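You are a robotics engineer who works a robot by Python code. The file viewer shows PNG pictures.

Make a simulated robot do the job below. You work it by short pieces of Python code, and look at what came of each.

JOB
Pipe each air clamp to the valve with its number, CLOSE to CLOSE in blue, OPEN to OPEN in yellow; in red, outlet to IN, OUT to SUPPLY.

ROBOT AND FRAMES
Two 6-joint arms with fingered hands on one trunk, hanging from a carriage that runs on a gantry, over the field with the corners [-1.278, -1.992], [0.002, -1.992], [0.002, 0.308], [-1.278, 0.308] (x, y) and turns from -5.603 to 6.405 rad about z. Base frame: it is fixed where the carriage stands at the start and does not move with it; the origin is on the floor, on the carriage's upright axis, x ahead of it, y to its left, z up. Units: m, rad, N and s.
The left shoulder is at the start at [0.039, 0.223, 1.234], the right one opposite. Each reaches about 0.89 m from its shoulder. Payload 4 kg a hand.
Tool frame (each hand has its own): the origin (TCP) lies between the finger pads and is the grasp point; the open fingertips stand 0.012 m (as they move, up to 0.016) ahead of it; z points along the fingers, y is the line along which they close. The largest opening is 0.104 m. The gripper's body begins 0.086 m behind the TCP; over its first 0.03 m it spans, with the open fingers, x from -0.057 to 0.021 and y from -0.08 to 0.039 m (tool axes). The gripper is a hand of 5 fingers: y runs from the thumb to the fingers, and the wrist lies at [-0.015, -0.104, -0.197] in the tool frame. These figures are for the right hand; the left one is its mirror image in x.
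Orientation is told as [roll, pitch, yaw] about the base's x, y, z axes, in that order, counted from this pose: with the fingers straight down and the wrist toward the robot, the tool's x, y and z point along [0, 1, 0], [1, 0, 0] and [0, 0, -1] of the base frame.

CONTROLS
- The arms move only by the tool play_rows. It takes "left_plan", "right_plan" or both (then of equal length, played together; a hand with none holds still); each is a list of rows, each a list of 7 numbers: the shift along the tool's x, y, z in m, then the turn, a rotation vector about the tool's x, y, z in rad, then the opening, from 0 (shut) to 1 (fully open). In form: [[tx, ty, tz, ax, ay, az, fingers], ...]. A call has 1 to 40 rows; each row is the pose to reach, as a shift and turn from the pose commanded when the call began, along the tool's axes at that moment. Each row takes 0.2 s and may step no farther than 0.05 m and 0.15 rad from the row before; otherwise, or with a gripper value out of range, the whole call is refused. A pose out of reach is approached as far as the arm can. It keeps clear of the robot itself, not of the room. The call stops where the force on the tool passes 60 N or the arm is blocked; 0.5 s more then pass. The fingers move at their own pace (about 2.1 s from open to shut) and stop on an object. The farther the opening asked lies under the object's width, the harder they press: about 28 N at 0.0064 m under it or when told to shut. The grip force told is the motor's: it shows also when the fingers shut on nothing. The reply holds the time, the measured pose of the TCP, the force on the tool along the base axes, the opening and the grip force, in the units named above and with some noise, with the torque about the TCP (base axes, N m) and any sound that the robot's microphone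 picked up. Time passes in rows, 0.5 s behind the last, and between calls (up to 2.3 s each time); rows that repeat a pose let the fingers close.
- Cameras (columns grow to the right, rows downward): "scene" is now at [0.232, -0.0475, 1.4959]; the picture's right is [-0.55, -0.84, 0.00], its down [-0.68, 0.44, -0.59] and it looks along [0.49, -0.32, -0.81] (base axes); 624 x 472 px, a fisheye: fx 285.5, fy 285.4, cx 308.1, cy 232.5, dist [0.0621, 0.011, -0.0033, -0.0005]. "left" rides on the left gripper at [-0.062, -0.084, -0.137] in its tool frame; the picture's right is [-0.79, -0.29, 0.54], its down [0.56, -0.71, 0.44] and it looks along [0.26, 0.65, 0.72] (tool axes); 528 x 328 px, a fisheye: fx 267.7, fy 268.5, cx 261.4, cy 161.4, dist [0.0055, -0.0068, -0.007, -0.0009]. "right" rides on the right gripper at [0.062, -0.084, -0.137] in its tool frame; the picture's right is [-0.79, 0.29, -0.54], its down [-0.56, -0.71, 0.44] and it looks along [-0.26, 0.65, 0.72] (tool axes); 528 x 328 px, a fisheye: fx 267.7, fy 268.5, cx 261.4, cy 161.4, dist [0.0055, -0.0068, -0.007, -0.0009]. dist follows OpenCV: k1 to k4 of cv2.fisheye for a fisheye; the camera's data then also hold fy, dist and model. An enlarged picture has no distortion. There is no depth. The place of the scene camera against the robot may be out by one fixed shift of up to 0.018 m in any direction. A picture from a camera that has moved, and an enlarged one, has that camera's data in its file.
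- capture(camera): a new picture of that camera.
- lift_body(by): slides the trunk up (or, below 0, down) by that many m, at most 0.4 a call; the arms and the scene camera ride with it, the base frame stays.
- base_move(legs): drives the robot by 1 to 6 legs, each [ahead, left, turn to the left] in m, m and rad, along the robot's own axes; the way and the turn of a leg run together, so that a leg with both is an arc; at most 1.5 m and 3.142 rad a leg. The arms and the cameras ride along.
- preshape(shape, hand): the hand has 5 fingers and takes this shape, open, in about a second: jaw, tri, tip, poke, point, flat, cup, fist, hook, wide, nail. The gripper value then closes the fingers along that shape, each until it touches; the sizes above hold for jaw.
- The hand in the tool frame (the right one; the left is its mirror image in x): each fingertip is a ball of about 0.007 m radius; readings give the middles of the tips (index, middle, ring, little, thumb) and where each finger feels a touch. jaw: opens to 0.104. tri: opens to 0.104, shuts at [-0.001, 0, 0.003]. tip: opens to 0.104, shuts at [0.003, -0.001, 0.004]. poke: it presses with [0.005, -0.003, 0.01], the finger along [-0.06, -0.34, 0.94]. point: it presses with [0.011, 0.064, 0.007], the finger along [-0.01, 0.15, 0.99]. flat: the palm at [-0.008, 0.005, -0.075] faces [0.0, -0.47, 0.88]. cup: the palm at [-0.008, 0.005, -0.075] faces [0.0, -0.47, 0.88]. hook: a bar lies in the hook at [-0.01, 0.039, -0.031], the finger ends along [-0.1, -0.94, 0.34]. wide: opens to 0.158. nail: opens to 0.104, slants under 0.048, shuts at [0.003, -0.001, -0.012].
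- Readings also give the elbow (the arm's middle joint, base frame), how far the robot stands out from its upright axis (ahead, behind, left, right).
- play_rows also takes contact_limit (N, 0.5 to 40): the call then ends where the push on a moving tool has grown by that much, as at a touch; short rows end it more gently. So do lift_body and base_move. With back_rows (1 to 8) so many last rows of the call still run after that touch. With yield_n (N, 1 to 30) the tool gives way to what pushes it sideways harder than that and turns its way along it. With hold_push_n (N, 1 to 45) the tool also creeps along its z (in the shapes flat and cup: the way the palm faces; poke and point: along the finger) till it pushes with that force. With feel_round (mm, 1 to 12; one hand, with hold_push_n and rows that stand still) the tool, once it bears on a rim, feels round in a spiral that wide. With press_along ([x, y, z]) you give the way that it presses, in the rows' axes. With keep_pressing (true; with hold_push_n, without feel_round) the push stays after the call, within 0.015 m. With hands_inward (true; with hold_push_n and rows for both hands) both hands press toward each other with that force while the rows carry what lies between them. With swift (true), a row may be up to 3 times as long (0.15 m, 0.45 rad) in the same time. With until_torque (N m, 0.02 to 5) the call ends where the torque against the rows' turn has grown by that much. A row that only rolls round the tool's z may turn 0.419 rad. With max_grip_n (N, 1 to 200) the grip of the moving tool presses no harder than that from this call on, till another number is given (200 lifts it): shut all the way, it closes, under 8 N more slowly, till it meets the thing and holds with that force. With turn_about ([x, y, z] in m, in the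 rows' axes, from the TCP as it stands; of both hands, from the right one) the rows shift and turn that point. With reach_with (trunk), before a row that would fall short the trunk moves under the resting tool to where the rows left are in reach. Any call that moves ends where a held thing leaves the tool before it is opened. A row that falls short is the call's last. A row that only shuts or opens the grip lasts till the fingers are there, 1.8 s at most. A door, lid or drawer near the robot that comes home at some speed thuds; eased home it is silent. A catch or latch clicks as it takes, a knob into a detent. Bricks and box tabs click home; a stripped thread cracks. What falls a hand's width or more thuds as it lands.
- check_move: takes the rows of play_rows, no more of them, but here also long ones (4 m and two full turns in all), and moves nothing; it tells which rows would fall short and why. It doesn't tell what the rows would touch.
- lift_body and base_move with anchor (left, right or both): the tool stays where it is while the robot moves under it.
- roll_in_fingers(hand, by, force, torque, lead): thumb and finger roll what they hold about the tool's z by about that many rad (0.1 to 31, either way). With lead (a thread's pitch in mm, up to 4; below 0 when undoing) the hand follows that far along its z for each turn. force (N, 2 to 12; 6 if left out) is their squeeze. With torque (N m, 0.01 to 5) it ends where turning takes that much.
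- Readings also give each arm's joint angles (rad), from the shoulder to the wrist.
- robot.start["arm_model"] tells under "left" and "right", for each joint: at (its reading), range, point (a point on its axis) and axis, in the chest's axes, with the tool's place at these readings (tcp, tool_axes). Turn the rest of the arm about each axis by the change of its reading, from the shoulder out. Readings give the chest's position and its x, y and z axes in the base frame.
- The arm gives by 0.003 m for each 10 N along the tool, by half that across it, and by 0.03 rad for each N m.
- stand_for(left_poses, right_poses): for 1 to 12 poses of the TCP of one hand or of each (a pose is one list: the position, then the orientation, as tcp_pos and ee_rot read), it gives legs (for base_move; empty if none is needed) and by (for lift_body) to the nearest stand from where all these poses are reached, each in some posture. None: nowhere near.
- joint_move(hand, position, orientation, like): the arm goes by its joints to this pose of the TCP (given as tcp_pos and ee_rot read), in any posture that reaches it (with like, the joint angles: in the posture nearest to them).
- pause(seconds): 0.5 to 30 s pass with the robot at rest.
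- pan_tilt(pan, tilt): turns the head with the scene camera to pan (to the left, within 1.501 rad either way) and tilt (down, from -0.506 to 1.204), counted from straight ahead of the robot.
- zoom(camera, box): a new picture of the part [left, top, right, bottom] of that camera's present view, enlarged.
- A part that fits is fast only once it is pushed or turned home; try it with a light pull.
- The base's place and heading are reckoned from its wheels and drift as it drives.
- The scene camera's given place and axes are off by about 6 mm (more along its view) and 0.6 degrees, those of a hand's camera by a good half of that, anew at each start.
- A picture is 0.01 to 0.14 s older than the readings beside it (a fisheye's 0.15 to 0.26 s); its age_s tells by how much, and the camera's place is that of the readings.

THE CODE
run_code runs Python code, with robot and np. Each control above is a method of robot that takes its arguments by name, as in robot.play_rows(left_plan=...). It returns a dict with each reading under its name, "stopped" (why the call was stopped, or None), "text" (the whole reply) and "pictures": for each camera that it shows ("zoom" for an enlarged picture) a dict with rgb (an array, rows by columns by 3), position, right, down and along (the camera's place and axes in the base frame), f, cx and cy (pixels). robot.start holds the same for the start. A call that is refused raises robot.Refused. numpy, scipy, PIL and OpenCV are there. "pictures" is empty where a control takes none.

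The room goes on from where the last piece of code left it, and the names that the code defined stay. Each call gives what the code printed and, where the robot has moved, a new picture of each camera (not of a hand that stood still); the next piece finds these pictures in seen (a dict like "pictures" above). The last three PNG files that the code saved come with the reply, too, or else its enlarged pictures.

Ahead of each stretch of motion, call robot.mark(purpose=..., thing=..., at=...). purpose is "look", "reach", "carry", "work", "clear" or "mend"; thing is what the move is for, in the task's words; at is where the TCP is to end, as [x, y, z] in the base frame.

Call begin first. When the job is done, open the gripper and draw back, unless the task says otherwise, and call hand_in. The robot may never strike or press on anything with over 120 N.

Request:
begin()

```text
The code runs in /workdir/runs/start0.
time: 0.0
left_tcp_pos: [0.5933, 0.424, 1.1517]
left_ee_rot: [-0.001, 0.001, -0.001]
left_ft_force: [0.6, 0.3, 0.2]
left_torque: [0.0, 0.01, 0.01]
left_width: 0.1037
left_grip_force: 0.0
left_shape: jaw
left_fingertips: [[-0.0106, 0.0573, 0.0025], [0.0099, 0.0586, 0.0045], [0.0316, 0.0593, -0.0004], [0.055, 0.0549, -0.0179], [-0.0005, -0.0594, 0.0024]]
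left_joint angles: [0.988, 0.461, 0.0, 1.66, 0.476, -1.991, 0.044]
left_elbow: [0.3144, 0.3742, 1.0869]
right_tcp_pos: [0.2657, -0.3628, 1.2961]
right_ee_rot: [-0.001, 0.001, -0.001]
right_ft_force: [-0.5, 1.3, 0.6]
right_torque: [0.02, 0.0, -0.04]
right_width: 0.1035
right_grip_force: 0.0
right_shape: jaw
right_fingertips: [[0.0103, 0.0575, 0.0032], [-0.0106, 0.0597, 0.004], [-0.0313, 0.0591, 0.0001], [-0.0547, 0.0554, -0.0177], [0.0001, -0.0581, 0.0021]]
right_joint angles: [0.944, 1.777, 0.0, 2.105, -1.244, 1.724, -2.615]
right_elbow: [0.0024, -0.5612, 1.3019]
trunk travel left (down, up): [-0.407, 0.393]
robot x, y, heading: [-0.0028, -0.0012, -0.003]
stands out: [0.669, 0.094, 0.487, 0.634]
chest position: [-0.0013, -0.0003, 1.2338]
chest axes: [[1.0, 0.0, 0.0], [0.0, 1.0, 0.0], [0.0, 0.0, 1.0]]
head pan, tilt: [-0.578, 0.944]
at 0 s; pictures: scene, right, left
```

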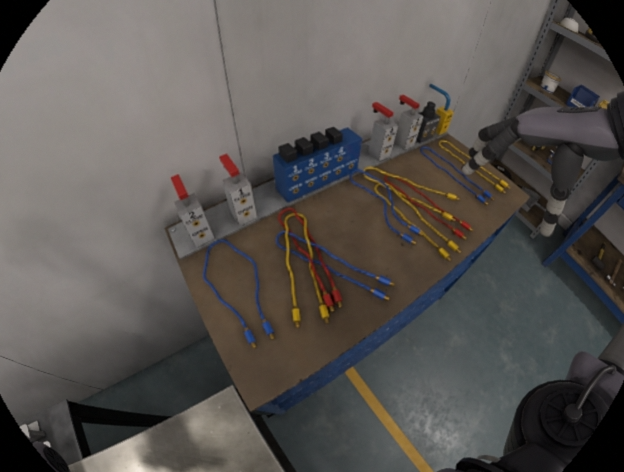

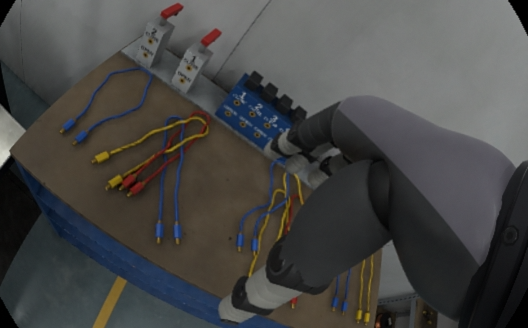

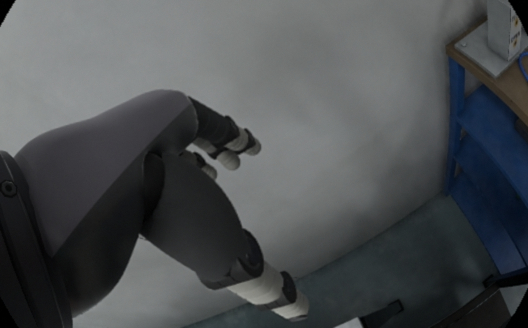

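```python
import numpy as np, cv2, json
from PIL import Image
print(robot.start.keys())
for k,v in robot.start['pictures'].items():
    print(k,{a:(b if a!='rgb' else b.shape) for a,b in v.items()})
print(json.dumps(robot.start['arm_model'],default=str))
z=robot.zoom(camera='scene',box=[150,130,290,260])
print({a:(b if a!='rgb' else b.shape) for a,b in z['pictures']['zoom'].items()})
z=robot.zoom(camera='scene',box=[260,110,380,210])
z=robot.zoom(camera='scene',box=[355,70,475,170])
```

```text
dict_keys(['stopped', 'text', 'time', 'left_tcp_pos', 'left_ee_rot', 'left_ft_force', 'left_torque', 'left_width', 'left_grip_force', 'left_shape', 'left_fingertips', 'left_joint angles', 'left_elbow', 'right_tcp_pos', 'right_ee_rot', 'right_ft_force', 'right_torque', 'right_width', 'right_grip_force', 'right_shape', 'right_fingertips', 'right_joint angles', 'right_elbow', 'trunk travel left (down, up)', 'robot x, y, heading', 'stands out', 'chest position', 'chest axes', 'head pan, tilt', 'pictures', 'arm_model'])
scene {'position': array([ 0.232 , -0.0475,  1.4959]), 'right': array([-0.546 , -0.8378,  0.    ]), 'down': array([-0.6791,  0.4425, -0.5857]), 'along': array([ 0.4907, -0.3198, -0.8105]), 'f': 285.5, 'cx': 308.1, 'cy': 232.5, 'fy': 285.4, 'dist': array([ 0.0621,  0.011 , -0.0033, -0.0005]), 'model': 'fisheye', 'age_s': 0.187, 'rgb': (472, 624, 3)}
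right {'position': array([ 0.1823, -0.301 ,  1.4315]), 'right': array([ 0.2879, -0.7892,  0.5423]), 'down': array([-0.7057, -0.5578, -0.4369]), 'along': array([ 0.6474, -0.2569, -0.7176]), 'f': 267.7, 'cx': 261.4, 'cy': 161.4, 'fy': 268.5, 'dist': array([ 0.0055, -0.0068, -0.007 , -0.0009]), 'model': 'fisheye', 'age_s': 0.196, 'rgb': (328, 528, 3)}
left {'position': array([0.5079, 0.3635, 1.2897]), 'right': array([-0.2894, -0.7885, -0.5428]), 'down': array([-0.7053,  0.559 , -0.436 ]), 'along': array([ 0.6472,  0.2567, -0.7178]), 'f': 267.7, 'cx': 261.4, 'cy': 161.4, 'fy': 268.5, 'dist': array([ 0.0055, -0.0068, -0.007 , -0.0009]), 'model': 'fisheye', 'age_s': 0.194, 'rgb': (328, 528, 3)}
{"left": {"at": [0.98733, 0.46094, 0.0, 1.66016, 0.47717, -1.99212, 0.04363], "range": [[-1.15192, 2.96706], [-0.40143, 2.56563], [0.0, 0.0], [0.03491, 2.51327], [-2.86234, 2.86234], [-2.00713, 2.00713], [-3.00197, 3.00197]], "point": [[0.04, 0.1524, 0.0], [0.04, 0.223, 0.0], [0.1172, 0.2689, -0.0509], [0.3139, 0.376, -0.1445], [0.3856, 0.3855, -0.0706], [0.489, 0.4397, 0.1149], [0.5221, 0.4397, 0.071]], "axis": [[0.0, -1.0, 0.0], [0.5509, 0.0, 0.8346], [0.0, 0.0, 0.0], [0.3712, -0.8957, -0.245], [-0.4819, 0.0397, -0.8753], [-0.0347, -0.9991, -0.0262], [-0.6019, 0.0, 0.7986]], "slides": [false, false, false, false, false, false, false], "tcp": [0.5934, 0.4247, -0.0824], "tool_axes": [[0.0, 1.0, 0.0], [1.0, 0.0, 0.0001], [0.0001, 0.0, -1.0]]}, "right": {"at": [0.94405, 1.77622, 0.0, 2.10434, -1.24442, 1.72508, -2.61363], "range": [[-1.15192, 2.96706], [-0.40143, 2.56563], [0.0, 0.0], [0.03491, 2.51327], [-2.86234, 2.86234], [-2.00713, 2.00713], [-3.00197, 3.00197]], "point": [[0.04, -0.1523, 0.0], [0.04, -0.223, 0.0], [0.0229, -0.3241, 0.0124], [0.0009, -0.5599, 0.0657], [0.0639, -0.5362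, 0.1442], [0.1624, -0.3776, 0.2589], [0.1955, -0.3776, 0.215]], "axis": [[0.0, -1.0, 0.0], [-0.5865, 0.0, -0.8099], [0.0, 0.0, 0.0], [-0.7929, 0.2039, 0.5742], [0.589, 0.4978, 0.6366], [-0.402, 0.8638, -0.3036], [0.6022, -0.0003, -0.7983]], "slides": [false, false, false, false, false, false, false], "tcp": [0.267, -0.3627, 0.0617], "tool_axes": [[0.0001, 1.0, -0.0003], [1.0, -0.0001, 0.0005], [0.0005, -0.0003, -1.0]]}}
{'position': array([ 0.232 , -0.0475,  1.4959]), 'right': array([-0.546 , -0.8378,  0.    ]), 'down': array([-0.6791,  0.4425, -0.5857]), 'along': array([ 0.4907, -0.3198, -0.8105]), 'f': 1105.8, 'cx': 694.0, 'cy': 478.6, 'age_s': 0.187, 'rgb': (624, 624, 3)}
at 0 s; pictures: 002_zoom.png, 003_zoom.png, 004_zoom.png
```

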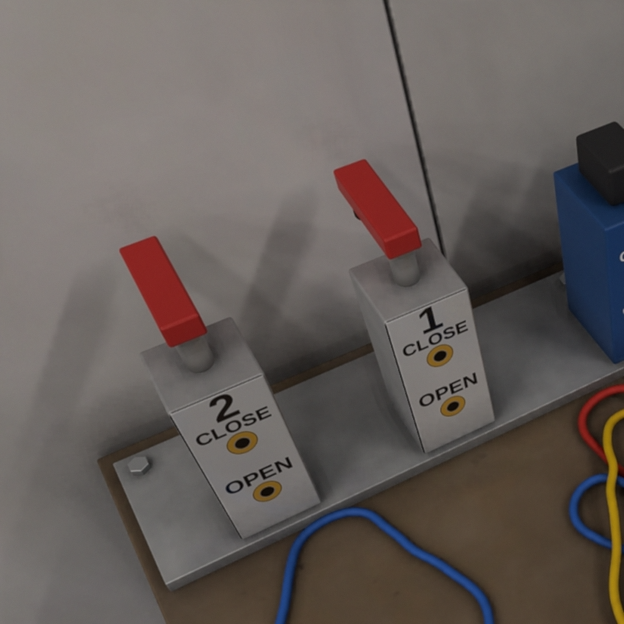

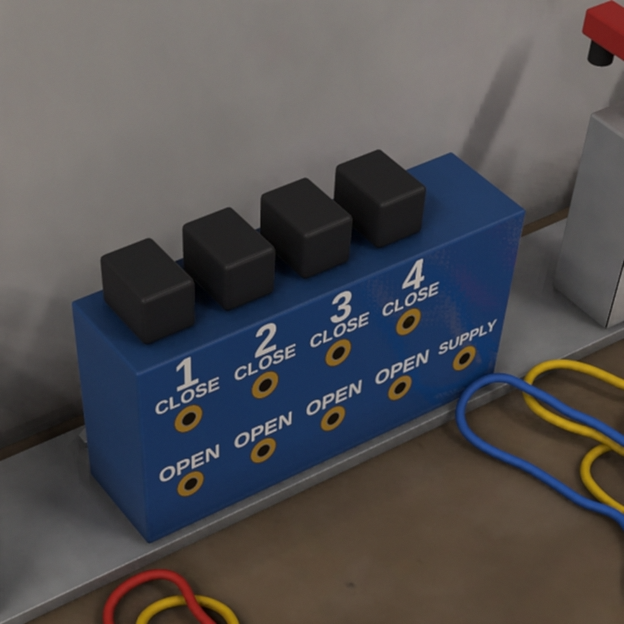

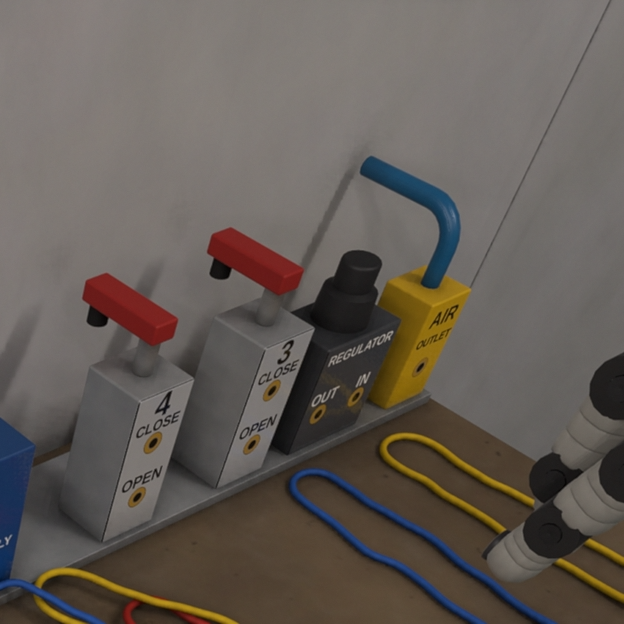

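```python
z=robot.zoom(camera='scene',box=[180,200,340,360])
z=robot.zoom(camera='scene',box=[260,190,410,340])
z=robot.zoom(camera='scene',box=[340,130,530,280])
```

```text
at 0 s; pictures: 005_zoom.png, 006_zoom.png, 007_zoom.png
```

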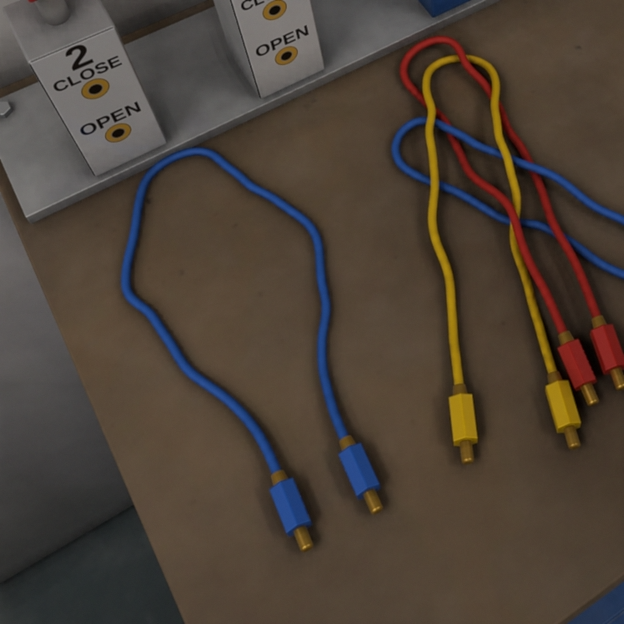

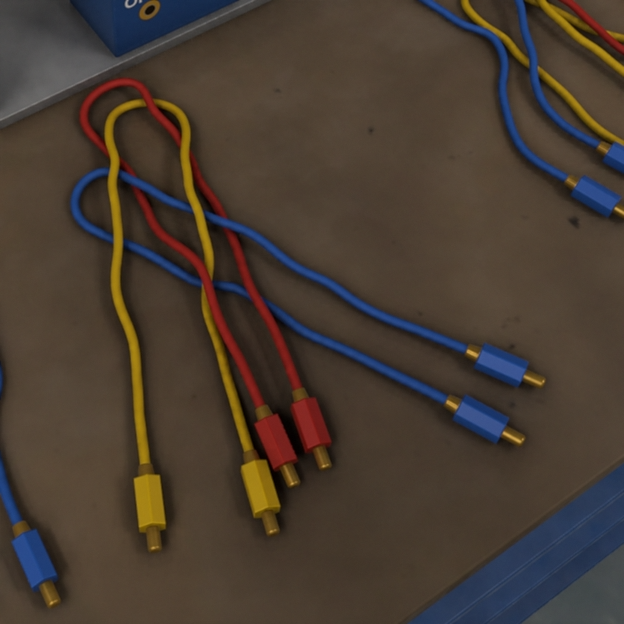

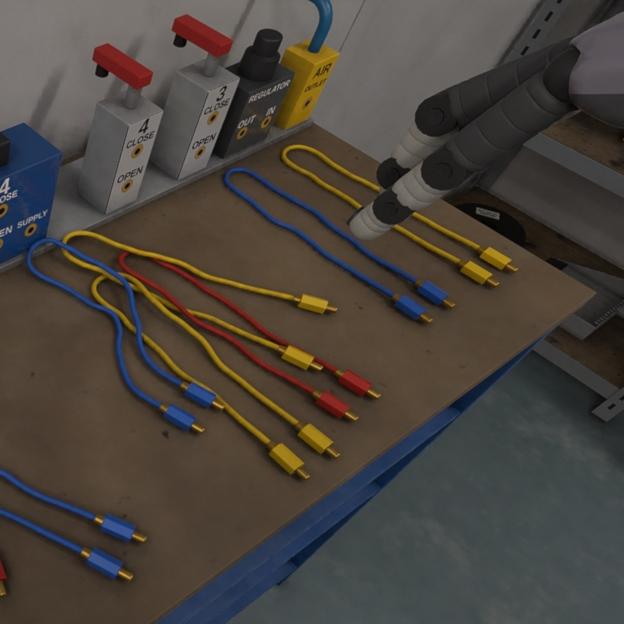

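```python
import os
def unproj(p,u,v):
    x=(u-p['cx'])/p['f']; y=(v-p['cy'])/p.get('fy',p['f'])
    if p.get('model')=='fisheye':
        td=np.hypot(x,y); k=p['dist']; t=td
        for _ in range(20):
            f=t*(1+k[0]*t**2+k[1]*t**4+k[2]*t**6+k[3]*t**8)-td
            df=1+3*k[0]*t**2+5*k[1]*t**4+7*k[2]*t**6+9*k[3]*t**8
            t-=f/df
        s=np.sin(t)/td if td>1e-9 else 1
        d=np.array([x*s,y*s,np.cos(t)])
    else:
        d=np.array([x,y,1.])
    D=d[0]*np.array(p['right'])+d[1]*np.array(p['down'])+d[2]*np.array(p['along'])
    return np.array(p['position'],float),D/np.linalg.norm(D)
def proj(p,X):
    X=np.asarray(X,float)-p['position']
    c=np.array([X@p['right'],X@p['down'],X@p['along']])
    if p.get('model')=='fisheye':
        r=np.hypot(c[0],c[1]); t=np.arctan2(r,c[2]); k=p['dist']
        td=t*(1+k[0]*t**2+k[1]*t**4+k[2]*t**6+k[3]*t**8)
        s=td/r if r>1e-12 else 0
        return np.array([p['cx']+p['f']*c[0]*s,p['cy']+p['fy']*c[1]*s])
    return np.array([p['cx']+p['f']*c[0]/c[2],p['cy']+p['f']*c[1]/c[2]])
def tri(rays):
    A=np.zeros((3,3));b=np.zeros(3)
    for o,d in rays:
        M=np.eye(3)-np.outer(d,d);A+=M;b+=M@o
    X=np.linalg.solve(A,b)
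    return X,[float(np.linalg.norm((np.eye(3)-np.outer(d,d))@(X-o))) for o,d in rays]
def hit(p,u,v,val,ax=2):
    o,d=unproj(p,u,v); return o+d*(val-o[ax])/d[ax]
np.set_printoptions(precision=4,suppress=True,linewidth=150)
def Z(cam,box):
    return robot.zoom(camera=cam,box=[int(round(b)) for b in box])['pictures']['zoom']
S1=Z('scene',[150,130,290,260]);S2=Z('scene',[260,110,380,210]);S3=Z('scene',[355,70,475,170])
S4=Z('scene',[180,200,340,360]);S5=Z('scene',[260,190,410,340]);S6=Z('scene',[340,130,530,280])
R1=Z('right',[120,0,300,160]);R2=Z('right',[40,100,200,260]);R3=Z('right',[215,170,385,328])
```

```text
at 0 s; pictures: 014_zoom.png, 015_zoom.png, 016_zoom.png
```

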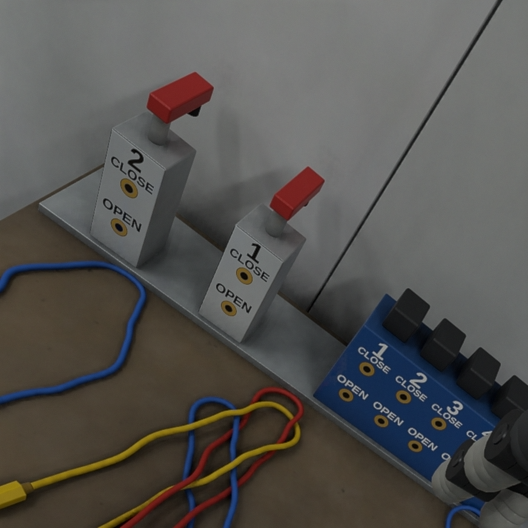

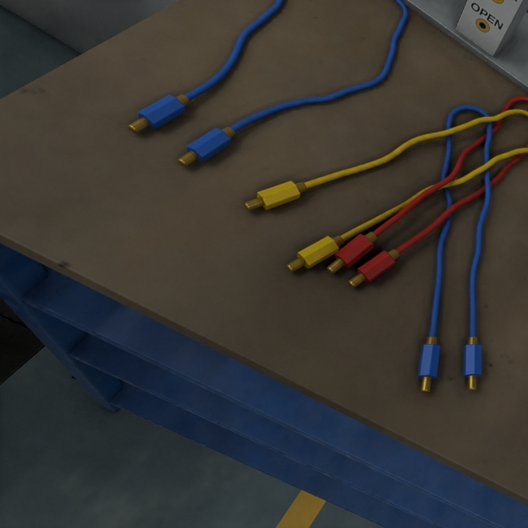

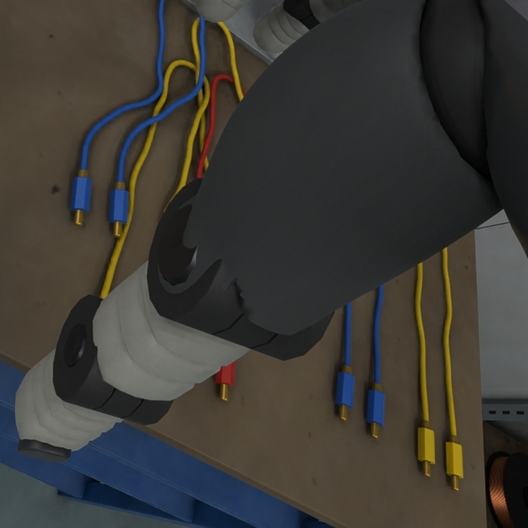

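```python
pairs={'c2C':((S1,241,442),(R1,129,187)),'c2O':((S1,267,491),(R1,119,227)),'c1C':((S1,440,355),(R1,244,275)),'c1O':((S1,453,406),(R1,229,307)),
'v1C':((S2,188,418),(R1,367,369)),'v2C':((S2,264,384),(R1,403,396)),'v3C':((S2,338,352),(R1,439,423)),'v1O':((S2,190,484),(R1,346,395)),'v2O':((S2,263,450),(R1,381,421)),'v3O':((S2,332,418),(R1,415,446)),
'b1tip':((S4,306,547),(R2,131,127)),'b2tip':((S4,376,510),(R2,181,161)),'y1tip':((S4,467,460),(R2,247,205)),'y2tip':((S4,573,444),(R2,290,267)),
'b3tip':((S5,523,440),(R2,426,390)),'b4tip':((S5,544,382),(R2,473,388)),'b5':((S6,203,430),(R3,79,224)),'b6':((S6,223,407),(R3,118,235)),
'b7':((S6,431,321),(R3,344,420)),'b8':((S6,454,305),(R3,374,437)),'y7':((S6,497,284),(R3,427,476)),'y8':((S6,516,269),(R3,455,489)),
'platecorner':((S1,168,585),(R1,39,204))}
for k,v in pairs.items():
    print(k,*tri([unproj(*a) for a in v]))
```

```text
c2C [ 0.7423 -0.0417  0.9493] [0.0009122501218723004, 0.0009122501218723584]
c2O [ 0.7438 -0.0413  0.8941] [0.0005728143125896851, 0.0005728143125897071]
c1C [ 0.7445 -0.1786  0.9459] [0.0012549754270264333, 0.001254975427026445]
c1O [ 0.7459 -0.1783  0.8918] [0.0016341613486656804, 0.0016341613486654503]
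v1C [ 0.7527 -0.3449  0.9365] [0.0021389843971301647, 0.0021389843971302614]
v2C [ 0.7533 -0.398   0.9361] [0.0022908063963997774, 0.0022908063963997076]
v3C [ 0.7561 -0.4537  0.9332] [0.002969656886317623, 0.0029696568863175968]
v1O [ 0.7541 -0.3449  0.881 ] [0.0020030750362724707, 0.0020030750362724048]
v2O [ 0.7556 -0.3994  0.8792] [0.0019754573626609385, 0.001975457362660725]
v3O [ 0.7591 -0.4548  0.8754] [0.002288794594329267, 0.0022887945943293564]
b1tip [ 0.4163 -0.0265  0.8606] [0.0019515645185927855, 0.001951564518592856]
b2tip [ 0.4132 -0.072   0.8578] [0.0017916589257860557, 0.0017916589257860654]
y1tip [ 0.4094 -0.1351  0.8546] [0.0017907451588740195, 0.0017907451588740411]
y2tip [ 0.3815 -0.1982  0.8502] [0.0023878503181144397, 0.0023878503181142983]
b3tip [ 0.3446 -0.3633  0.8409] [0.0019341108723590424, 0.001934110872359011]
b4tip [ 0.3672 -0.4028  0.8387] [0.001484184366606953, 0.0014841843666068832]
b5 [ 0.4339 -0.5577  0.8217] [0.0006761476196469247, 0.0006761476196470007]
b6 [ 0.446  -0.6046  0.8163] [0.00016925159771942388, 0.0001692515977195396]
b7 [ 0.4106 -0.992   0.7633] [0.0009193876658650215, 0.0009193876658649425]
b8 [ 0.4108 -1.0438  0.7636] [0.0002609530650125493, 0.00026095306501262145]
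y7 [ 0.4092 -1.1738  0.7353] [0.0009267897437250801, 0.0009267897437248417]
y8 [ 0.4131 -1.234   0.7308] [0.0011216301640901373, 0.0011216301640900573]
platecorner [0.7365 0.0417 0.858 ] [0.0002488605515953507, 0.0002488605515953751]
at 0 s; pictures: none, as the robot has not moved
```

```python
import time
print(os.cpu_count(), os.getcwd())
from scipy.spatial.transform import Rotation as Ro
from scipy.optimize import least_squares
AM=robot.start['arm_model']
R0=np.array([[0,1,0],[1,0,0],[0,0,-1.]]).T
def rpy2R(r): return Ro.from_euler('xyz',r).as_matrix()@R0
def R2rpy(R): return Ro.from_matrix(R@R0.T).as_euler('xyz')
def rot(a,t):
    a=np.asarray(a,float);K=np.array([[0,-a[2],a[1]],[a[2],0,-a[0]],[-a[1],a[0],0]])
    return np.eye(3)+np.sin(t)*K+(1-np.cos(t))*K@K
IDX=[0,1,3,4,5,6]
ARM={}
for h in ('left','right'):
    m=AM[h]
    ax=np.array(m['axis'])[IDX]; ax/=np.linalg.norm(ax,axis=1)[:,None]
    T=np.array(m['tool_axes']).T; U,_,V=np.linalg.svd(T)
    ARM[h]=dict(at=np.array(m['at'])[IDX],rng=np.array(m['range'])[IDX],pt=np.array(m['point'])[IDX],ax=ax,tcp=np.array(m['tcp']),R=U@V)
def fk(h,q,full=False):
    A=ARM[h];R=np.eye(3);t=np.zeros(3);P=[];W=[]
    for i in range(6):
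        P.append(R@A['pt'][i]+t);W.append(R@A['ax'][i])
        Ri=rot(A['ax'][i],q[i]-A['at'][i])
        t=t+R@(A['pt'][i]-Ri@A['pt'][i]);R=R@Ri
    p=R@A['tcp']+t;Rt=R@A['R']
    if full: return p,Rt,np.array(P),np.array(W)
    return p,Rt
def logR(R):
    c=np.clip((np.trace(R)-1)/2,-1,1);t=np.arccos(c)
    if t>3.0: return Ro.from_matrix(R).as_rotvec()
    v=np.array([R[2,1]-R[1,2],R[0,2]-R[2,0],R[1,0]-R[0,1]])
    return v*0.5 if t<1e-6 else v*t/(2*np.sin(t))
def jac(h,q):
    p,R,P,W=fk(h,q,True)
    return p,R,np.vstack([np.cross(W,p-P).T,W.T])
def ik(h,p,R,q0,it=40,lim=True):
    q=np.array(q0,float);rg=ARM[h]['rng']
    for _ in range(it):
        pc,Rc,J=jac(h,q)
        e=np.r_[p-pc,0.3*logR(R@Rc.T)];J[3:]*=0.3
        n=np.linalg.norm(e)
        if n<2e-5: return q,True
        dq=J.T@np.linalg.solve(J@J.T+(1e-5+0.02*n*n)*np.eye(6),e)
        m=np.abs(dq).max()
        if m>0.5:dq*=0.5/m
        q=q+dq
        if lim:q=np.clip(q,rg[:,0],rg[:,1])
    return q,False
def ik_all(h,p,R,n=30,seed=0):
    rs=np.random.RandomState(seed);rg=ARM[h]['rng'];out=[]
    for _ in range(n):
        q,ok=ik(h,p,R,rs.uniform(rg[:,0],rg[:,1]),it=50)
        if ok and not any(np.abs(q-o).max()<0.02 for o in out): out.append(q)
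    return out
t=time.time()
print(fk('right',ARM['right']['at']))
def graspR(h,yaw,a,roll=0):
    # yaw: heading of the plug's stem; a: lean; roll>0 lowers the wrist side
    d=np.array([np.cos(yaw),np.sin(yaw),0]);dn=np.array([0,0,-1.]);s=1 if h=='right' else -1
    x=s*d;y=np.cross(dn,x);R=np.c_[x,y,dn]
    return R@rot([1,0,0],-roll)@rot([0,1,0],s*a)
R=graspR('right',0,np.radians(15),np.radians(10));print(R, R@np.array([-0.015,-0.104,-0.197]), R@np.array([0.062,-0.084,-0.137]))
for name,yaw,P in (('pick',np.pi,[0.44,0,0.862]),('ins',0,[0.72,0,0.895])):
  for dy in (-0.6,-0.45,-0.3,-0.15,0,0.15):
    for cz in (1.1,1.23):
        p=np.array(P)+[0,dy,-cz]
        print(name,dy,cz,[np.round(q,2).tolist() for q in ik_all('right',p,graspR('right',yaw,np.radians(15)),n=20)])
print(time.time()-t)
```

```text
2 /workdir/runs/start0
(array([ 0.267 , -0.3627,  0.0617]), array([[ 0.0001,  1.    ,  0.0005],
       [ 1.    , -0.0001, -0.0003],
       [-0.0003,  0.0005, -1.    ]]))
[[ 0.9659  0.      0.2588]
 [ 0.0449 -0.9848 -0.1677]
 [ 0.2549  0.1736 -0.9513]] [-0.0655  0.1348  0.1655] [0.0244 0.1085 0.1315]
pick -0.6 1.1 []
pick -0.6 1.23 []
pick -0.45 1.1 [[-0.96, 2.26, 1.2, -0.09, 1.4, 1.06]]
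pick -0.45 1.23 []
pick -0.3 1.1 [[-0.87, 2.46, 1.62, 0.06, 1.05, 1.17]]
pick -0.3 1.23 []
pick -0.15 1.1 []
pick -0.15 1.23 []
pick 0 1.1 []
pick 0 1.23 []
pick 0.15 1.1 []
pick 0.15 1.23 []
ins -0.6 1.1 []
ins -0.6 1.23 []
ins -0.45 1.1 [[1.16, 0.12, 0.68, -0.57, -1.53, 1.49]]
ins -0.45 1.23 [[1.06, 0.12, 0.47, -0.59, -1.26, 1.68]]
ins -0.3 1.1 [[1.12, -0.13, 0.76, -0.73, -1.67, 1.62]]
ins -0.3 1.23 [[0.99, -0.12, 0.59, -0.74, -1.44, 1.8]]
ins -0.15 1.1 [[1.23, -0.36, 0.49, -0.82, -1.69, 1.88]]
ins -0.15 1.23 []
ins 0 1.1 []
ins 0 1.23 []
ins 0.15 1.1 []
ins 0.15 1.23 []
13.099504470825195
at 0 s; pictures: none, as the robot has not moved
```

```python
import shutil
print(shutil.which('gcc'),shutil.which('cc'))
try:
    import numba; print('numba')
except Exception as e: print(e)
def brot(a,t):
    K=np.array([[0,-a[2],a[1]],[a[2],0,-a[0]],[-a[1],a[0],0]])
    return np.eye(3)+np.sin(t)[:,None,None]*K+(1-np.cos(t))[:,None,None]*(K@K)
def bfk(h,Q):
    A=ARM[h];N=len(Q);R=np.tile(np.eye(3),(N,1,1));t=np.zeros((N,3));P=[];W=[]
    for i in range(6):
        pi=R@A['pt'][i]+t;P.append(pi);W.append(R@A['ax'][i])
        R=R@brot(A['ax'][i],Q[:,i]-A['at'][i]);t=pi-R@A['pt'][i]
    return R@A['tcp']+t,R@A['R'],np.stack(P,1),np.stack(W,1)
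def bik(h,p,R,Q0,it=30):
    Q=Q0.copy();rg=ARM[h]['rng'];act=np.arange(len(Q));err=np.ones(len(Q))
    for k in range(it):
        pc,Rc,P,W=bfk(h,Q[act])
        e=np.c_[p[act]-pc,0.3*Ro.from_matrix(R[act]@Rc.transpose(0,2,1)).as_rotvec()]
        n=np.linalg.norm(e,axis=1);err[act]=n
        J=np.concatenate([np.cross(W,pc[:,None]-P),0.3*W],2).transpose(0,2,1)
        keep=n>1e-4
        if not keep.any():break
        J=J[keep];e=e[keep];n=n[keep];act=act[keep]
        dq=(J.transpose(0,2,1)@np.linalg.solve(J@J.transpose(0,2,1)+(1e-5+0.03*n*n)[:,None,None]*np.eye(6),e[:,:,None]))[:,:,0]
        m=np.abs(dq).max(1);dq*=np.minimum(1,0.6/m)[:,None]
        Qn=Q[act]+dq
        Qn[:,[3,5]]=(Qn[:,[3,5]]+np.pi)%(2*np.pi)-np.pi
        Qn[:,2]=np.clip(Qn[:,2],0.03,2.6)
        Q[act]=Qn
    marg=np.minimum(Q-rg[:,0],rg[:,1]-Q).min(1)
    return Q,err<3e-4,marg
def Rz(t): return rot([0,0,1],t)
def feas_map(h,P,Rt,psi,dys,czs,seeds):
    ps=[];
    for cz in czs:
        for dy in dys:
            ps.append(Rz(-psi)@(np.array(P)+[0,dy,-cz]))
    ps=np.array(ps);N=len(ps);Rr=np.tile(Rz(-psi)@Rt,(N,1,1))
    out=[]
    for s in seeds:
        Q,ok,m=bik(h,ps,Rr,np.tile(s,(N,1)))
        out.append((Q,np.where(ok,m,-9)))
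    return out
def cls(q): return ('U' if q[1]>np.pi/2 else 'd')+('+' if q[4]>0 else '-')
seeds=[np.array([a,b,1.2,c,d,e]) for a,b in ((0.6,0.3),(-0.5,2.2)) for c,d in ((0,-1.2),(0,1.2),(2.5,1.2),(-2.5,1.2),(2.5,-1.2),(-2.5,-1.2)) for e in (-1.5,1.5)]
dys=np.arange(-0.7,0.31,0.1);czs=[1.1,1.2,1.3,1.4,1.5]
def show_map(h,P,Rt,psi):
    o=feas_map(h,P,Rt,psi,dys,czs,seeds);k=0
    print('     '+' '.join('%12.1f'%d for d in dys))
    for cz in czs:
        row=[]
        for dy in dys:
            S={}
            for Q,m in o:
                if m[k]>0: 
                    c=cls(Q[k])+('f' if abs(Q[k][3])>np.pi/2 else '');S[c]=max(S.get(c,0),m[k])
            row.append('%12s'%(','.join('%s%d'%(c,int(v*10)) for c,v in sorted(S.items()))));k+=1
        print(cz,' '.join(row))
t=time.time()
for psi in (-0.4,0,0.4,0.8):
    print('psi',psi,'pick');show_map('right',[0.44,0,0.862],graspR('right',np.pi,np.radians(15),np.radians(3)),psi)
    print('ins');show_map('right',[0.72,0,0.895],graspR('right',0,np.radians(15),np.radians(-10)),psi)
print(time.time()-t)
```

```text
None None
No module named 'numba'
psi -0.4 pick
             -0.7         -0.6         -0.5         -0.4         -0.3         -0.2         -0.1         -0.0          0.1          0.2          0.3
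1.1                                                                                                                                               
1.2                                                                                                                                               
1.3                                                             d+f1         d+f1         d+f0                                                    
1.4                                                                                                                                               
1.5                                                                                                                                               
ins
             -0.7         -0.6         -0.5         -0.4         -0.3         -0.2         -0.1         -0.0          0.1          0.2          0.3
1.1                                                                                                                                               
1.2                                                                                                                                               
1.3                                                                                                                                               
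1.4                                                                                                                                               
1.5                                                                                                                                               
psi 0 pick
             -0.7         -0.6         -0.5         -0.4         -0.3         -0.2         -0.1         -0.0          0.1          0.2          0.3
1.1                                    U+0          U+2          U+1                                                                              
1.2                                                              U+0                                                d+f0                          
1.3                                                d+f0         d+f0         d+f1         d+f1     d+f1,d-0         d+f0                          
1.4                                            d+f1,d-1     d+f2,d-1     d+f3,d-1     d+f3,d-1     d+f2,d-0         d+f1                          
1.5                                                                           d-4     d+f2,d-3          d-1                                       
ins
             -0.7         -0.6         -0.5         -0.4         -0.3         -0.2         -0.1         -0.0          0.1          0.2          0.3
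1.1                                    d-4     d+f0,d-3     d+f1,d-2     d+f1,d-1     d+f1,d-0                                                    
1.2                                    d-1          d-4     d+f1,d-3     d+f2,d-1     d+f1,d-0                                                    
1.3                                            d+f0,d-1     d+f1,d-3     d+f2,d-1                                                                 
1.4                                                                                                                                               
1.5                                                                                                                                               
psi 0.4 pick
             -0.7         -0.6         -0.5         -0.4         -0.3         -0.2         -0.1         -0.0          0.1          0.2          0.3
1.1                                                                               U+5,U-f0,d+3,d-f2         d+f0                      d+f0         d+f0
1.2                                                                  U+4,d+7,d-f4 U+1,d+f4,d-3     d+f2,d-0         d+f1         d+f2         d+f0
1.3                               d+2,d-f4     d+5,d-f5     d+6,d-f7     d+6,d-f5     d+f4,d-3     d+f3,d-1     d+f3,d-1     d+f2,d-0         d+f1
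1.4                                            d+4,d-f5     d+5,d-f6     d+f5,d-5     d+f5,d-4     d+f5,d-3     d+f4,d-2     d+f2,d-0         d+f1
1.5                                                         d+f4,d-5     d+f6,d-5     d+f7,d-5     d+f6,d-4     d+f4,d-2          d-1             
ins
             -0.7         -0.6         -0.5         -0.4         -0.3         -0.2         -0.1         -0.0          0.1          0.2          0.3
1.1              U+2,U-f3,d+f0,d-4 U+4,U-4,d+f1,d-2 U+3,U-f3,d+f0,d-0     U+1,U-f0                                    d-0          d-1                          
1.2                  d+f1,d-6 U+1,U-1,d+f1,d-4 U+1,U-2,d+f0,d-2 U+0,U-f0,d-1          d-1          d-1     d+f0,d-1     d+f1,d-1                          
1.3                               d+f0,d-6          d-4          d-3          d-3     d+f0,d-3     d+f2,d-2                                       
1.4                                    d-3          d-7          d-6          d-5     d+f0,d-4                                                    
1.5                                                                                                                                               
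psi 0.8 pick
             -0.7         -0.6         -0.5         -0.4         -0.3         -0.2         -0.1         -0.0          0.1          0.2          0.3
1.1                                                                                                         U+4,U-f0,d+f1,d-0     d+f1,d-0         d+f2
1.2                                                                                                         U+f1,U-f0,d+f3,d-1     d+f3,d-1     d+f3,d-1
1.3                                                                                            U+f0,d+6,d-3     d+f5,d-3     d+f5,d-4     d+f5,d-2
1.4                                            d+2,d-f1          d+0     d+2,d-f1     d+5,d-f4     d+f7,d-5     d+f8,d-6     d+f6,d-4     d+f5,d-3
1.5                                                         d+5,d-f5     d+6,d-f6      d+7,d-7     d+f9,d-8     d+f7,d-6     d+f6,d-4     d+f4,d-3
ins
             -0.7         -0.6         -0.5         -0.4         -0.3         -0.2         -0.1         -0.0          0.1          0.2          0.3
1.1                                                                                        U+3          U+0                                       
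1.2                                                                                        U+3          U+0                       d-0             
1.3                       d+2                                        U+1,d+f4,d-2 U-0,d+f0,d-0          d-0          d-1     d+f1,d-3             
1.4                               d+f4,d-6     d+f6,d-5     d+f4,d-5     d+f1,d-4          d-3          d-3          d-4                          
1.5                                            d+f3,d-6     d+f1,d-7          d-6          d-6          d-4                                       
8.635585308074951
at 0 s; pictures: none, as the robot has not moved
```

```python
a=Z('scene',[415,100,455,140]);b=Z('scene',[285,160,325,200]);c=Z('scene',[305,280,350,325])
print(a['f'],b['f'],c['f'])
```

```text
2327.8 2327.8 2327.8
at 0 s; pictures: 017_zoom.png, 018_zoom.png, 019_zoom.png
```

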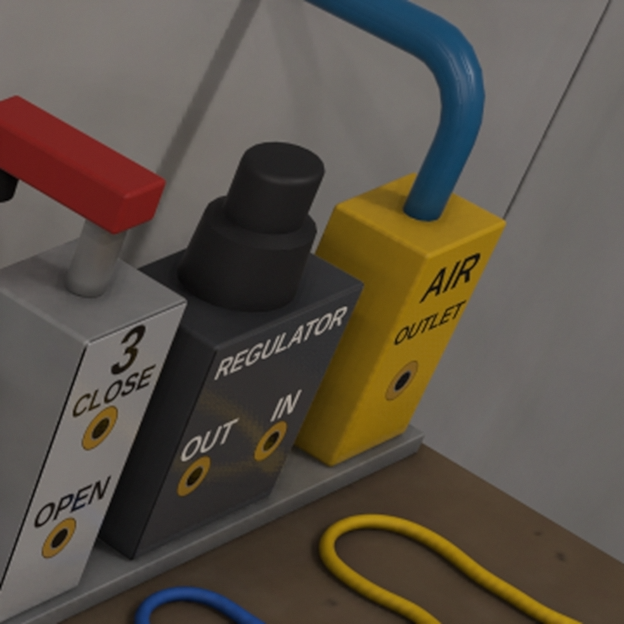

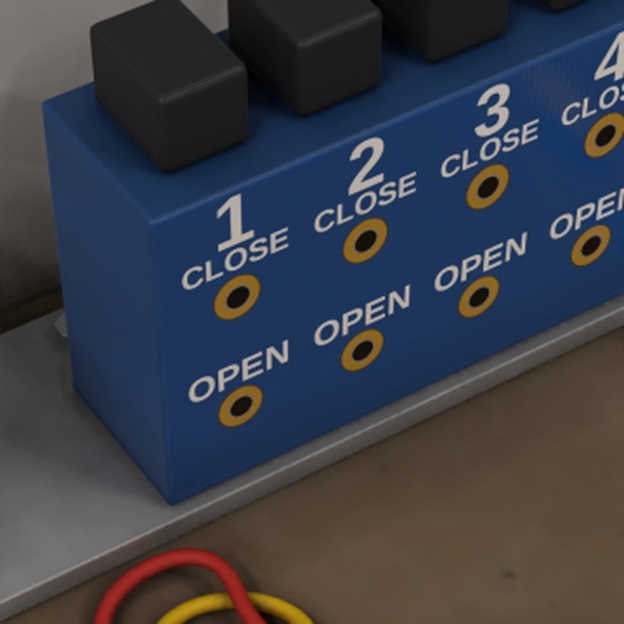

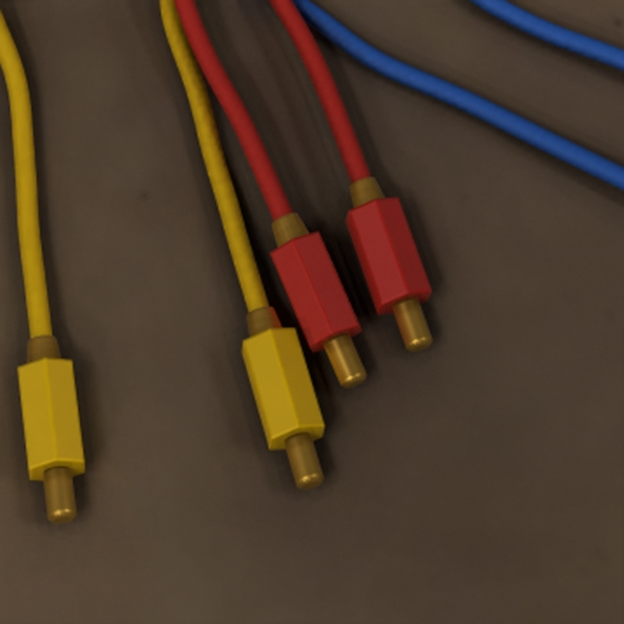

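```python
from scipy import ndimage as ndi
def bproj(p,X):
    X=np.asarray(X,float)-p['position']
    c=np.stack([X@p['right'],X@p['down'],X@p['along']],-1)
    if p.get('model')=='fisheye':
        r=np.hypot(c[...,0],c[...,1]); t=np.arctan2(r,c[...,2]); k=p['dist']
        td=t*(1+k[0]*t**2+k[1]*t**4+k[2]*t**6+k[3]*t**8); s=td/np.maximum(r,1e-12)
        return np.stack([p['cx']+p['f']*c[...,0]*s,p['cy']+p['fy']*c[...,1]*s],-1)
    return np.stack([p['cx']+p['f']*c[...,0]/c[...,2],p['cy']+p['f']*c[...,1]/c[...,2]],-1)
def ortho(p,C,eu,ev,hu,hv,res):
    u=np.arange(-hu,hu+res/2,res);v=np.arange(-hv,hv+res/2,res)
    X=np.asarray(C)+u[None,:,None]*np.asarray(eu)+v[:,None,None]*np.asarray(ev)
    m=bproj(p,X).astype(np.float32)
    return cv2.remap(np.ascontiguousarray(p['rgb']),m[...,0],m[...,1],cv2.INTER_LINEAR)
def find_port(p,C,win=0.012,eu=(0,-1,0),ev=(0,0,-1)):
    res=0.00025;hw=win+0.009
    im=ortho(p,C,eu,ev,hw,hw,res).astype(np.float32)
    g=im[...,0]*0.7+im[...,1]*0.3
    n=int(0.0075/res);yy,xx=np.mgrid[-n:n+1,-n:n+1];r=np.hypot(xx,yy)*res
    T=(r>0.004).astype(np.float32);M=((r<0.0072)&(np.abs(r-0.004)>0.0004)).astype(np.float32)
    sc=np.nan_to_num(cv2.matchTemplate(g,T,cv2.TM_CCOEFF_NORMED,mask=M),nan=0,posinf=0,neginf=0)
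    br=im[...,0]-im[...,2];K=((r>0.005)&(r<0.0072)).astype(np.float32);K/=K.sum()
    sc=sc*(cv2.matchTemplate(br,K,cv2.TM_CCORR)>12)
    j,i=np.unravel_index(sc.argmax(),sc.shape);s=float(sc[j,i]);c=np.array([i+n,j+n],float)
    gs=cv2.GaussianBlur(g,(0,0),0.8);rad=0
    for _ in range(3):
        th=np.linspace(0,2*np.pi,48,endpoint=False);rr=np.arange(0.002,0.0062,0.00005)/res
        pr=ndi.map_coordinates(gs,[c[1]+np.sin(th)[:,None]*rr,c[0]+np.cos(th)[:,None]*rr],order=1)
        d=np.maximum(np.gradient(pr,axis=1),0)**2;re=(d*rr).sum(1)/np.maximum(d.sum(1),1e-9)
        A=np.c_[np.ones(48),np.cos(th),np.sin(th),np.cos(2*th),np.sin(2*th)]
        f=least_squares(lambda x:A@x-re,[16,0,0,0,0],loss='soft_l1',f_scale=0.4).x
        c=c+f[1:3];rad=f[0]*res
    X=np.asarray(C)+(c[0]*res-hw)*np.asarray(eu)+(c[1]*res-hw)*np.asarray(ev)
    return X,s,rad,im.astype(np.uint8),c
SZ={'scene':(624,472),'left':(528,328),'right':(528,328)}
def zoom_at(cam,view,X,half):
    u,v=proj(view,X);W,H=SZ[cam]
    if not(3<u<W-3 and 3<v<H-3):return None
    l=int(np.clip(u-half,0,W-2*half));t=int(np.clip(v-half,0,H-2*half))
    try:return Z(cam,[l,t,l+2*half,t+2*half])
    except robot.Refused as e:
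        print('zoom refused',e);return None
px={'c2C':(S1,241,442),'c2O':(S1,267,491),'c1C':(S1,440,355),'c1O':(S1,453,406),'v1C':(S2,188,418),'v2C':(S2,264,384),'v3C':(S2,338,352),'v4C':(S2,408,321),
'v1O':(S2,190,484),'v2O':(S2,263,450),'v3O':(S2,332,418),'v4O':(S2,399,387),'SUP':(S2,464,357),'c4C':(S3,153,441),'c4O':(S3,137,496),'c3C':(S3,273,390),'c3O':(S3,252,444),'OUT':(S3,318,413),'IN':(S3,356,396),'AIR':(S3,421,367)}
P0={k:hit(*v,0.745,0) for k,v in px.items()}
OBS=[]
def meta(p): return {k:v for k,v in p.items() if k!='rgb'}
def save(im,name): Image.fromarray(np.asarray(im).astype(np.uint8)).save(name)
def tile(ims,cols,size=None):
    if size: ims=[cv2.resize(i,size,interpolation=cv2.INTER_AREA) for i in ims]
    ims=list(ims)+[np.zeros_like(ims[0])]*(-len(ims)%cols)
    return np.vstack([np.hstack(ims[i:i+cols]) for i in range(0,len(ims),cols)])
ims=[]
for cam in ('scene','right','left'):
    view=robot.start['pictures'][cam]
    for k,X in P0.items():
        if cam=='right' and k not in('c2C','c2O','c1C','c1O','v1C','v2C','v3C','v1O','v2O','v3O'):continue
        if cam=='left' and k not in('c2C','c2O'):continue
        z=zoom_at(cam,view,X,30)
        if z is None: continue
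        Xm,s,rad,im,c=find_port(z,X,0.018)
        cv2.circle(im,(int(c[0]),int(c[1])),3,(0,255,0),-1);ims.append(im)
        print(cam,k,Xm,round(s,2),round(rad*1000,2))
        if s>0.8: OBS.append(dict(cam=cam,k=k,stand=0,p=meta(z),uv=proj(z,Xm),shot=0))
save(tile(ims,8,(110,110)),'ports.png')
```

```text
scene c2C [ 0.745  -0.0417  0.9437] 0.95 4.56
scene c2O [ 0.745  -0.0411  0.8913] 0.95 4.54
scene c1C [ 0.745  -0.1784  0.9427] 0.95 4.54
scene c1O [ 0.745  -0.1777  0.8903] 0.95 4.53
scene v1C [ 0.745  -0.3409  0.9415] 0.95 4.53
scene v2C [ 0.745  -0.3933  0.9411] 0.95 4.51
scene v3C [ 0.745  -0.4455  0.9407] 0.95 4.5
scene v4C [ 0.745  -0.4978  0.9402] 0.95 4.52
scene v1O [ 0.745  -0.3402  0.8891] 0.95 4.52
scene v2O [ 0.745  -0.3925  0.8887] 0.95 4.51
scene v3O [ 0.745  -0.4448  0.8883] 0.95 4.51
scene v4O [ 0.745  -0.4969  0.888 ] 0.96 4.49
scene SUP [ 0.745  -0.5491  0.8876] 0.96 4.47
scene c4C [ 0.745  -0.7113  0.9386] 0.96 4.49
scene c4O [ 0.745  -0.7105  0.8864] 0.95 4.48
scene c3C [ 0.745  -0.8462  0.9376] 0.95 4.46
scene c3O [ 0.745  -0.8454  0.8855] 0.96 4.45
scene OUT [ 0.745  -0.9297  0.8845] 0.95 4.45
scene IN [ 0.745  -0.9791  0.8843] 0.94 4.45
scene AIR [ 0.745  -1.0683  0.8836] 0.95 4.36
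right c2C [ 0.745  -0.0406  0.9463] 0.94 4.59
right c2O [ 0.745  -0.0408  0.893 ] 0.95 4.57
right c1C [ 0.745  -0.1793  0.9459] 0.94 4.6
right c1O [ 0.745  -0.1791  0.8926] 0.94 4.61
right v1C [ 0.745  -0.3445  0.9454] 0.93 4.62
right v2C [ 0.745  -0.3979  0.9452] 0.94 4.61
right v3C [ 0.745  -0.4513  0.945 ] 0.93 4.61
right v1O [ 0.745  -0.3445  0.892 ] 0.94 4.6
right v2O [ 0.745  -0.3978  0.8918] 0.94 4.6
right v3O [ 0.745  -0.4512  0.8916] 0.94 4.61
left c2C [ 0.745  -0.0219  0.9639] 0.0 4.14
left c2O [ 0.745  -0.0217  0.9113] 0.0 4.12
at 0 s; pictures: ports.png
```

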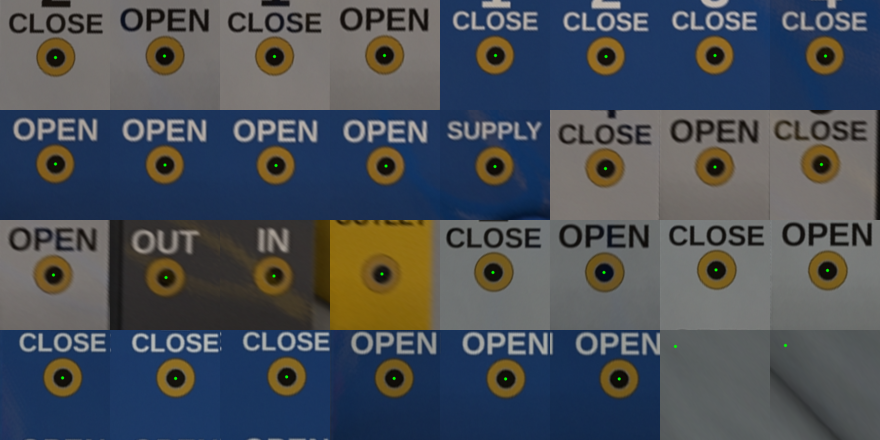

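```python
L1=Z('left',[468,0,528,60])
for k in ('c2C','c2O'): print(proj(L1,P0[k]))
print(meta(L1))
```

```text
[311.1711 428.2297]
[284.3192 481.1211]
{'position': array([0.5079, 0.3635, 1.2897]), 'right': array([-0.2894, -0.7885, -0.5428]), 'down': array([-0.7053,  0.559 , -0.436 ]), 'along': array([ 0.6472,  0.2567, -0.7178]), 'f': 323.5, 'cx': -165.8, 'cy': 693.4, 'age_s': 0.194}
at 0 s; pictures: 052_zoom.png
```

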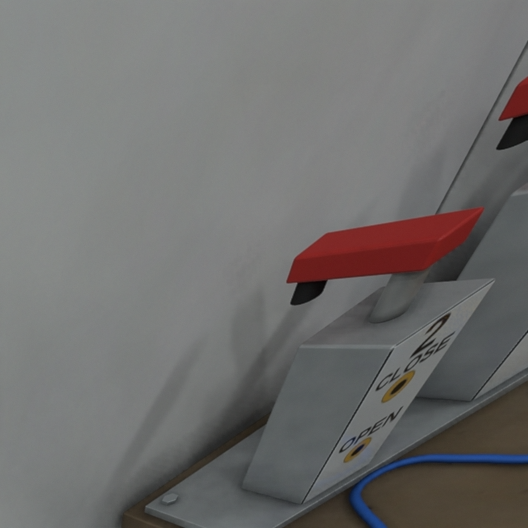

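```python
for k,uv in (('c2C',(398,388)),('c2O',(357,450))):
    Xm,s,rad,im,c=find_port(L1,hit(L1,*uv,0.72,0),0.005);print(Xm,s,rad)
    OBS.append(dict(cam='left',k=k,stand=0,p=meta(L1),uv=proj(L1,Xm),shot=0))
COL={'c2C':0,'c2O':0,'c1C':1,'c1O':1,'v1C':2,'v1O':2,'v2C':3,'v2O':3,'v3C':4,'v3O':4,'v4C':5,'v4O':5,'SUP':6,'c4C':7,'c4O':7,'c3C':8,'c3O':8,'OUT':9,'IN':10,'AIR':11}
CAL=dict(rack=np.array([0.72,0,0.91,0.05]),ys=np.array([-0.04,-0.175,-0.33,-0.38,-0.43,-0.48,-0.53,-0.69,-0.82,-0.9,-0.95,-1.04]),
  scene=np.zeros(6),right=np.zeros(6),left=np.zeros(6),shift=np.zeros(3),stand={0:np.zeros(3)},shot={})
STANDS={0:np.array([0,0,0.])}   # odometry reading at each stand
def port_w(k,C=None):
    C=C or CAL;x0,th,zl,dz=C['rack'];y=C['ys'][COL[k]]
    return np.array([x0-np.tan(th)*(y+0.5),y,zl+(dz if k[-1]=='C' else 0)])
def w2s(X,st,C=None):
    C=C or CAL;d=C['stand'][st];o=np.r_[STANDS[st][:2],0]
    return (np.asarray(X)-o)@Rz(d[2]).T+o+np.r_[d[:2],0]
def s2w(X,st,C=None):
    C=C or CAL;d=C['stand'][st];o=np.r_[STANDS[st][:2],0]
    return (np.asarray(X)-o-np.r_[d[:2],0])@Rz(d[2])+o
def rv(v):
    n=np.linalg.norm(v);return np.eye(3) if n<1e-12 else rot(np.asarray(v)/n,n)
def fix(p,cam,st,shot=None,C=None):
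    # camera with its mount error taken out, in the frame of the readings
    C=C or CAL;q=dict(p);R=np.c_[p['right'],p['down'],p['along']];U,_,V=np.linalg.svd(R);R=U@V;e=C[cam].copy()
    if (cam,shot) in C['shot']: e=e+C['shot'][(cam,shot)]
    pos=p['position']+R@e[:3]
    if cam=='scene': pos=pos+Rz(STANDS[st][2])@C['shift']
    R=R@rv(e[3:]);q.update(position=pos,right=R[:,0],down=R[:,1],along=R[:,2]);return q
def bundle(verbose=True,extra=None):
    sts=sorted({o['stand'] for o in OBS}-{0});shots=sorted({(o['cam'],o['shot']) for o in OBS})
    for s in sts: CAL['stand'].setdefault(s,np.zeros(3))
    for s in shots: CAL['shot'].setdefault(s,np.zeros(6))
    G={}
    for o in OBS: G.setdefault((o['cam'],o['shot'],o['stand']),[]).append(o)
    GG=[]
    for key,l in G.items():
        p=l[0]['p'];R=np.c_[p['right'],p['down'],p['along']]
        D=np.array([np.linalg.solve(np.c_[o['p']['right'],o['p']['down'],o['p']['along']],unproj(o['p'],*o['uv'])[1]) for o in l]);D/=np.linalg.norm(D,axis=1)[:,None]
        GG.append((key,p,D,np.array([COL[o['k']] for o in l]),np.array([o['k'][-1]=='C' for o in l])))
    x0=np.r_[CAL['rack'],CAL['ys'],CAL['scene'],CAL['right'],CAL['left'],CAL['shift'],np.ravel([CAL['stand'][s] for s in sts]),np.ravel([CAL['shot'][s] for s in shots])]
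    def un(x):
        C=dict(rack=x[:4],ys=x[4:16],scene=x[16:22],right=x[22:28],left=x[28:34],shift=x[34:37],stand=dict(CAL['stand']),shot={});i=37
        for s in sts:C['stand'][s]=x[i:i+3];i+=3
        for s in shots:C['shot'][s]=x[i:i+6];i+=6
        return C
    def res(x,only=False):
        C=un(x);r=[];X0,th,zl,dz=C['rack']
        for (cam,shot,st),p,D,col,up in GG:
            q=fix(p,cam,st,shot,C);y=C['ys'][col]
            X=w2s(np.c_[X0-np.tan(th)*(y+0.5),y,zl+dz*up],st,C)-q['position']
            c=X@np.c_[q['right'],q['down'],q['along']];n=np.linalg.norm(c,axis=1)[:,None]
            r.append(((c/n-D)/np.hypot(0.0002,0.0001/n)).ravel())
        if only:return r
        r+= [C['scene']/np.r_[.004,.004,.006,.007,.007,.007],C['right']/np.r_[[.0025]*3,[.004]*3],C['left']/np.r_[[.0025]*3,[.004]*3],C['shift']/0.009,[th/0.05]]
        r+=[C['stand'][s]/np.r_[.02,.02,.02] for s in sts]+[C['shot'][s]/np.r_[[.0005]*3,[.001]*3] for s in shots]
        return np.concatenate(r)
    f=least_squares(res,x0,x_scale=0.001,loss='soft_l1',f_scale=3,max_nfev=30)
    C=un(f.x);CAL.update(C)
    if verbose:
        sd=np.sqrt(np.diag(np.linalg.pinv(f.jac.T@f.jac)))
        print('rack',C['rack'],'sd',sd[:4]);print('ys',C['ys'])
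        for k,i in (('scene',16),('right',22),('left',28),('shift',34)):print(k,C[k],'sd',sd[i:i+len(C[k])])
        print('stand',C['stand']);print('rms',[(g[0],round(float(np.sqrt(np.mean(r**2))),2)) for g,r in zip(GG,res(f.x,True))])
bundle()
for k in ('b1tip','b2tip','y1tip','y2tip','b3tip','b4tip','b5','b6','b7','b8','y7','y8','platecorner'):
    a,b=pairs[k];print(k,*tri([unproj(fix(a[0],'scene',0,0),*a[1:]),unproj(fix(b[0],'right',0,0),*b[1:])]))
```

```text
[ 0.72  -0.067  0.963] 0.9480520486831665 0.004313278832126847
[ 0.72   -0.066   0.9115] 0.9411075711250305 0.0041611373586931495
rack [ 0.7122 -0.0013  0.9226  0.0504] sd [0.0034 0.0039 0.0037 0.0003]
ys [-0.054  -0.1849 -0.3408 -0.3911 -0.4414 -0.4916 -0.5418 -0.6974 -0.8278 -0.9091 -0.9572 -1.0435]
scene [ 0.0013 -0.     -0.0026  0.0034  0.0115 -0.0029] sd [0.0037 0.0037 0.0051 0.003  0.003  0.0032]
right [-0.0003 -0.0005 -0.0004 -0.0001 -0.0009 -0.0018] sd [0.0023 0.0023 0.0022 0.0031 0.0025 0.0027]
left [ 0.0005 -0.0002  0.0007 -0.0021  0.003  -0.0007] sd [0.0023 0.0022 0.0023 0.0037 0.0035 0.0036]
shift [-0.0064 -0.0036  0.0048] sd [0.0046 0.0046 0.0051]
stand {0: array([0., 0., 0.])}
rms [(('scene', 0, 0), 0.13), (('right', 0, 0), 0.18), (('left', 0, 0), 0.46)]
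b1tip [ 0.4016 -0.0392  0.8889] [7.987435602005625e-05, 7.987435602005288e-05]
b2tip [ 0.398  -0.0831  0.888 ] [0.00023827125122094538, 0.00023827125122101745]
y1tip [ 0.3935 -0.1437  0.8877] [0.00022633372821862077, 0.00022633372821885328]
y2tip [ 0.366  -0.2036  0.8867] [0.00012413406058245973, 0.00012413406058264415]
b3tip [ 0.3287 -0.3571  0.8888] [0.0005172961173833464, 0.0005172961173834154]
b4tip [ 0.3489 -0.3929  0.8899] [0.0005951851192315151, 0.0005951851192316159]
b5 [ 0.4062 -0.5294  0.8868] [0.00014251874501368015, 0.0001425187450135677]
b6 [ 0.4157 -0.5695  0.8859] [0.00030418169057717606, 0.00030418169057729147]
b7 [ 0.3706 -0.8681  0.8836] [0.0002335095696961355, 0.0002335095696961045]
b8 [ 0.3688 -0.9034  0.8906] [0.0006198319221135624, 0.0006198319221135919]
y7 [ 0.363  -0.9901  0.8831] [0.0005464098511095508, 0.0005464098511098316]
y8 [ 0.3642 -1.0286  0.8867] [0.0007773783410092989, 0.0007773783410093371]
platecorner [0.7071 0.0254 0.8869] [0.00016795405439625624, 0.00016795405439627625]
at 0 s; pictures: none, as the robot has not moved
```

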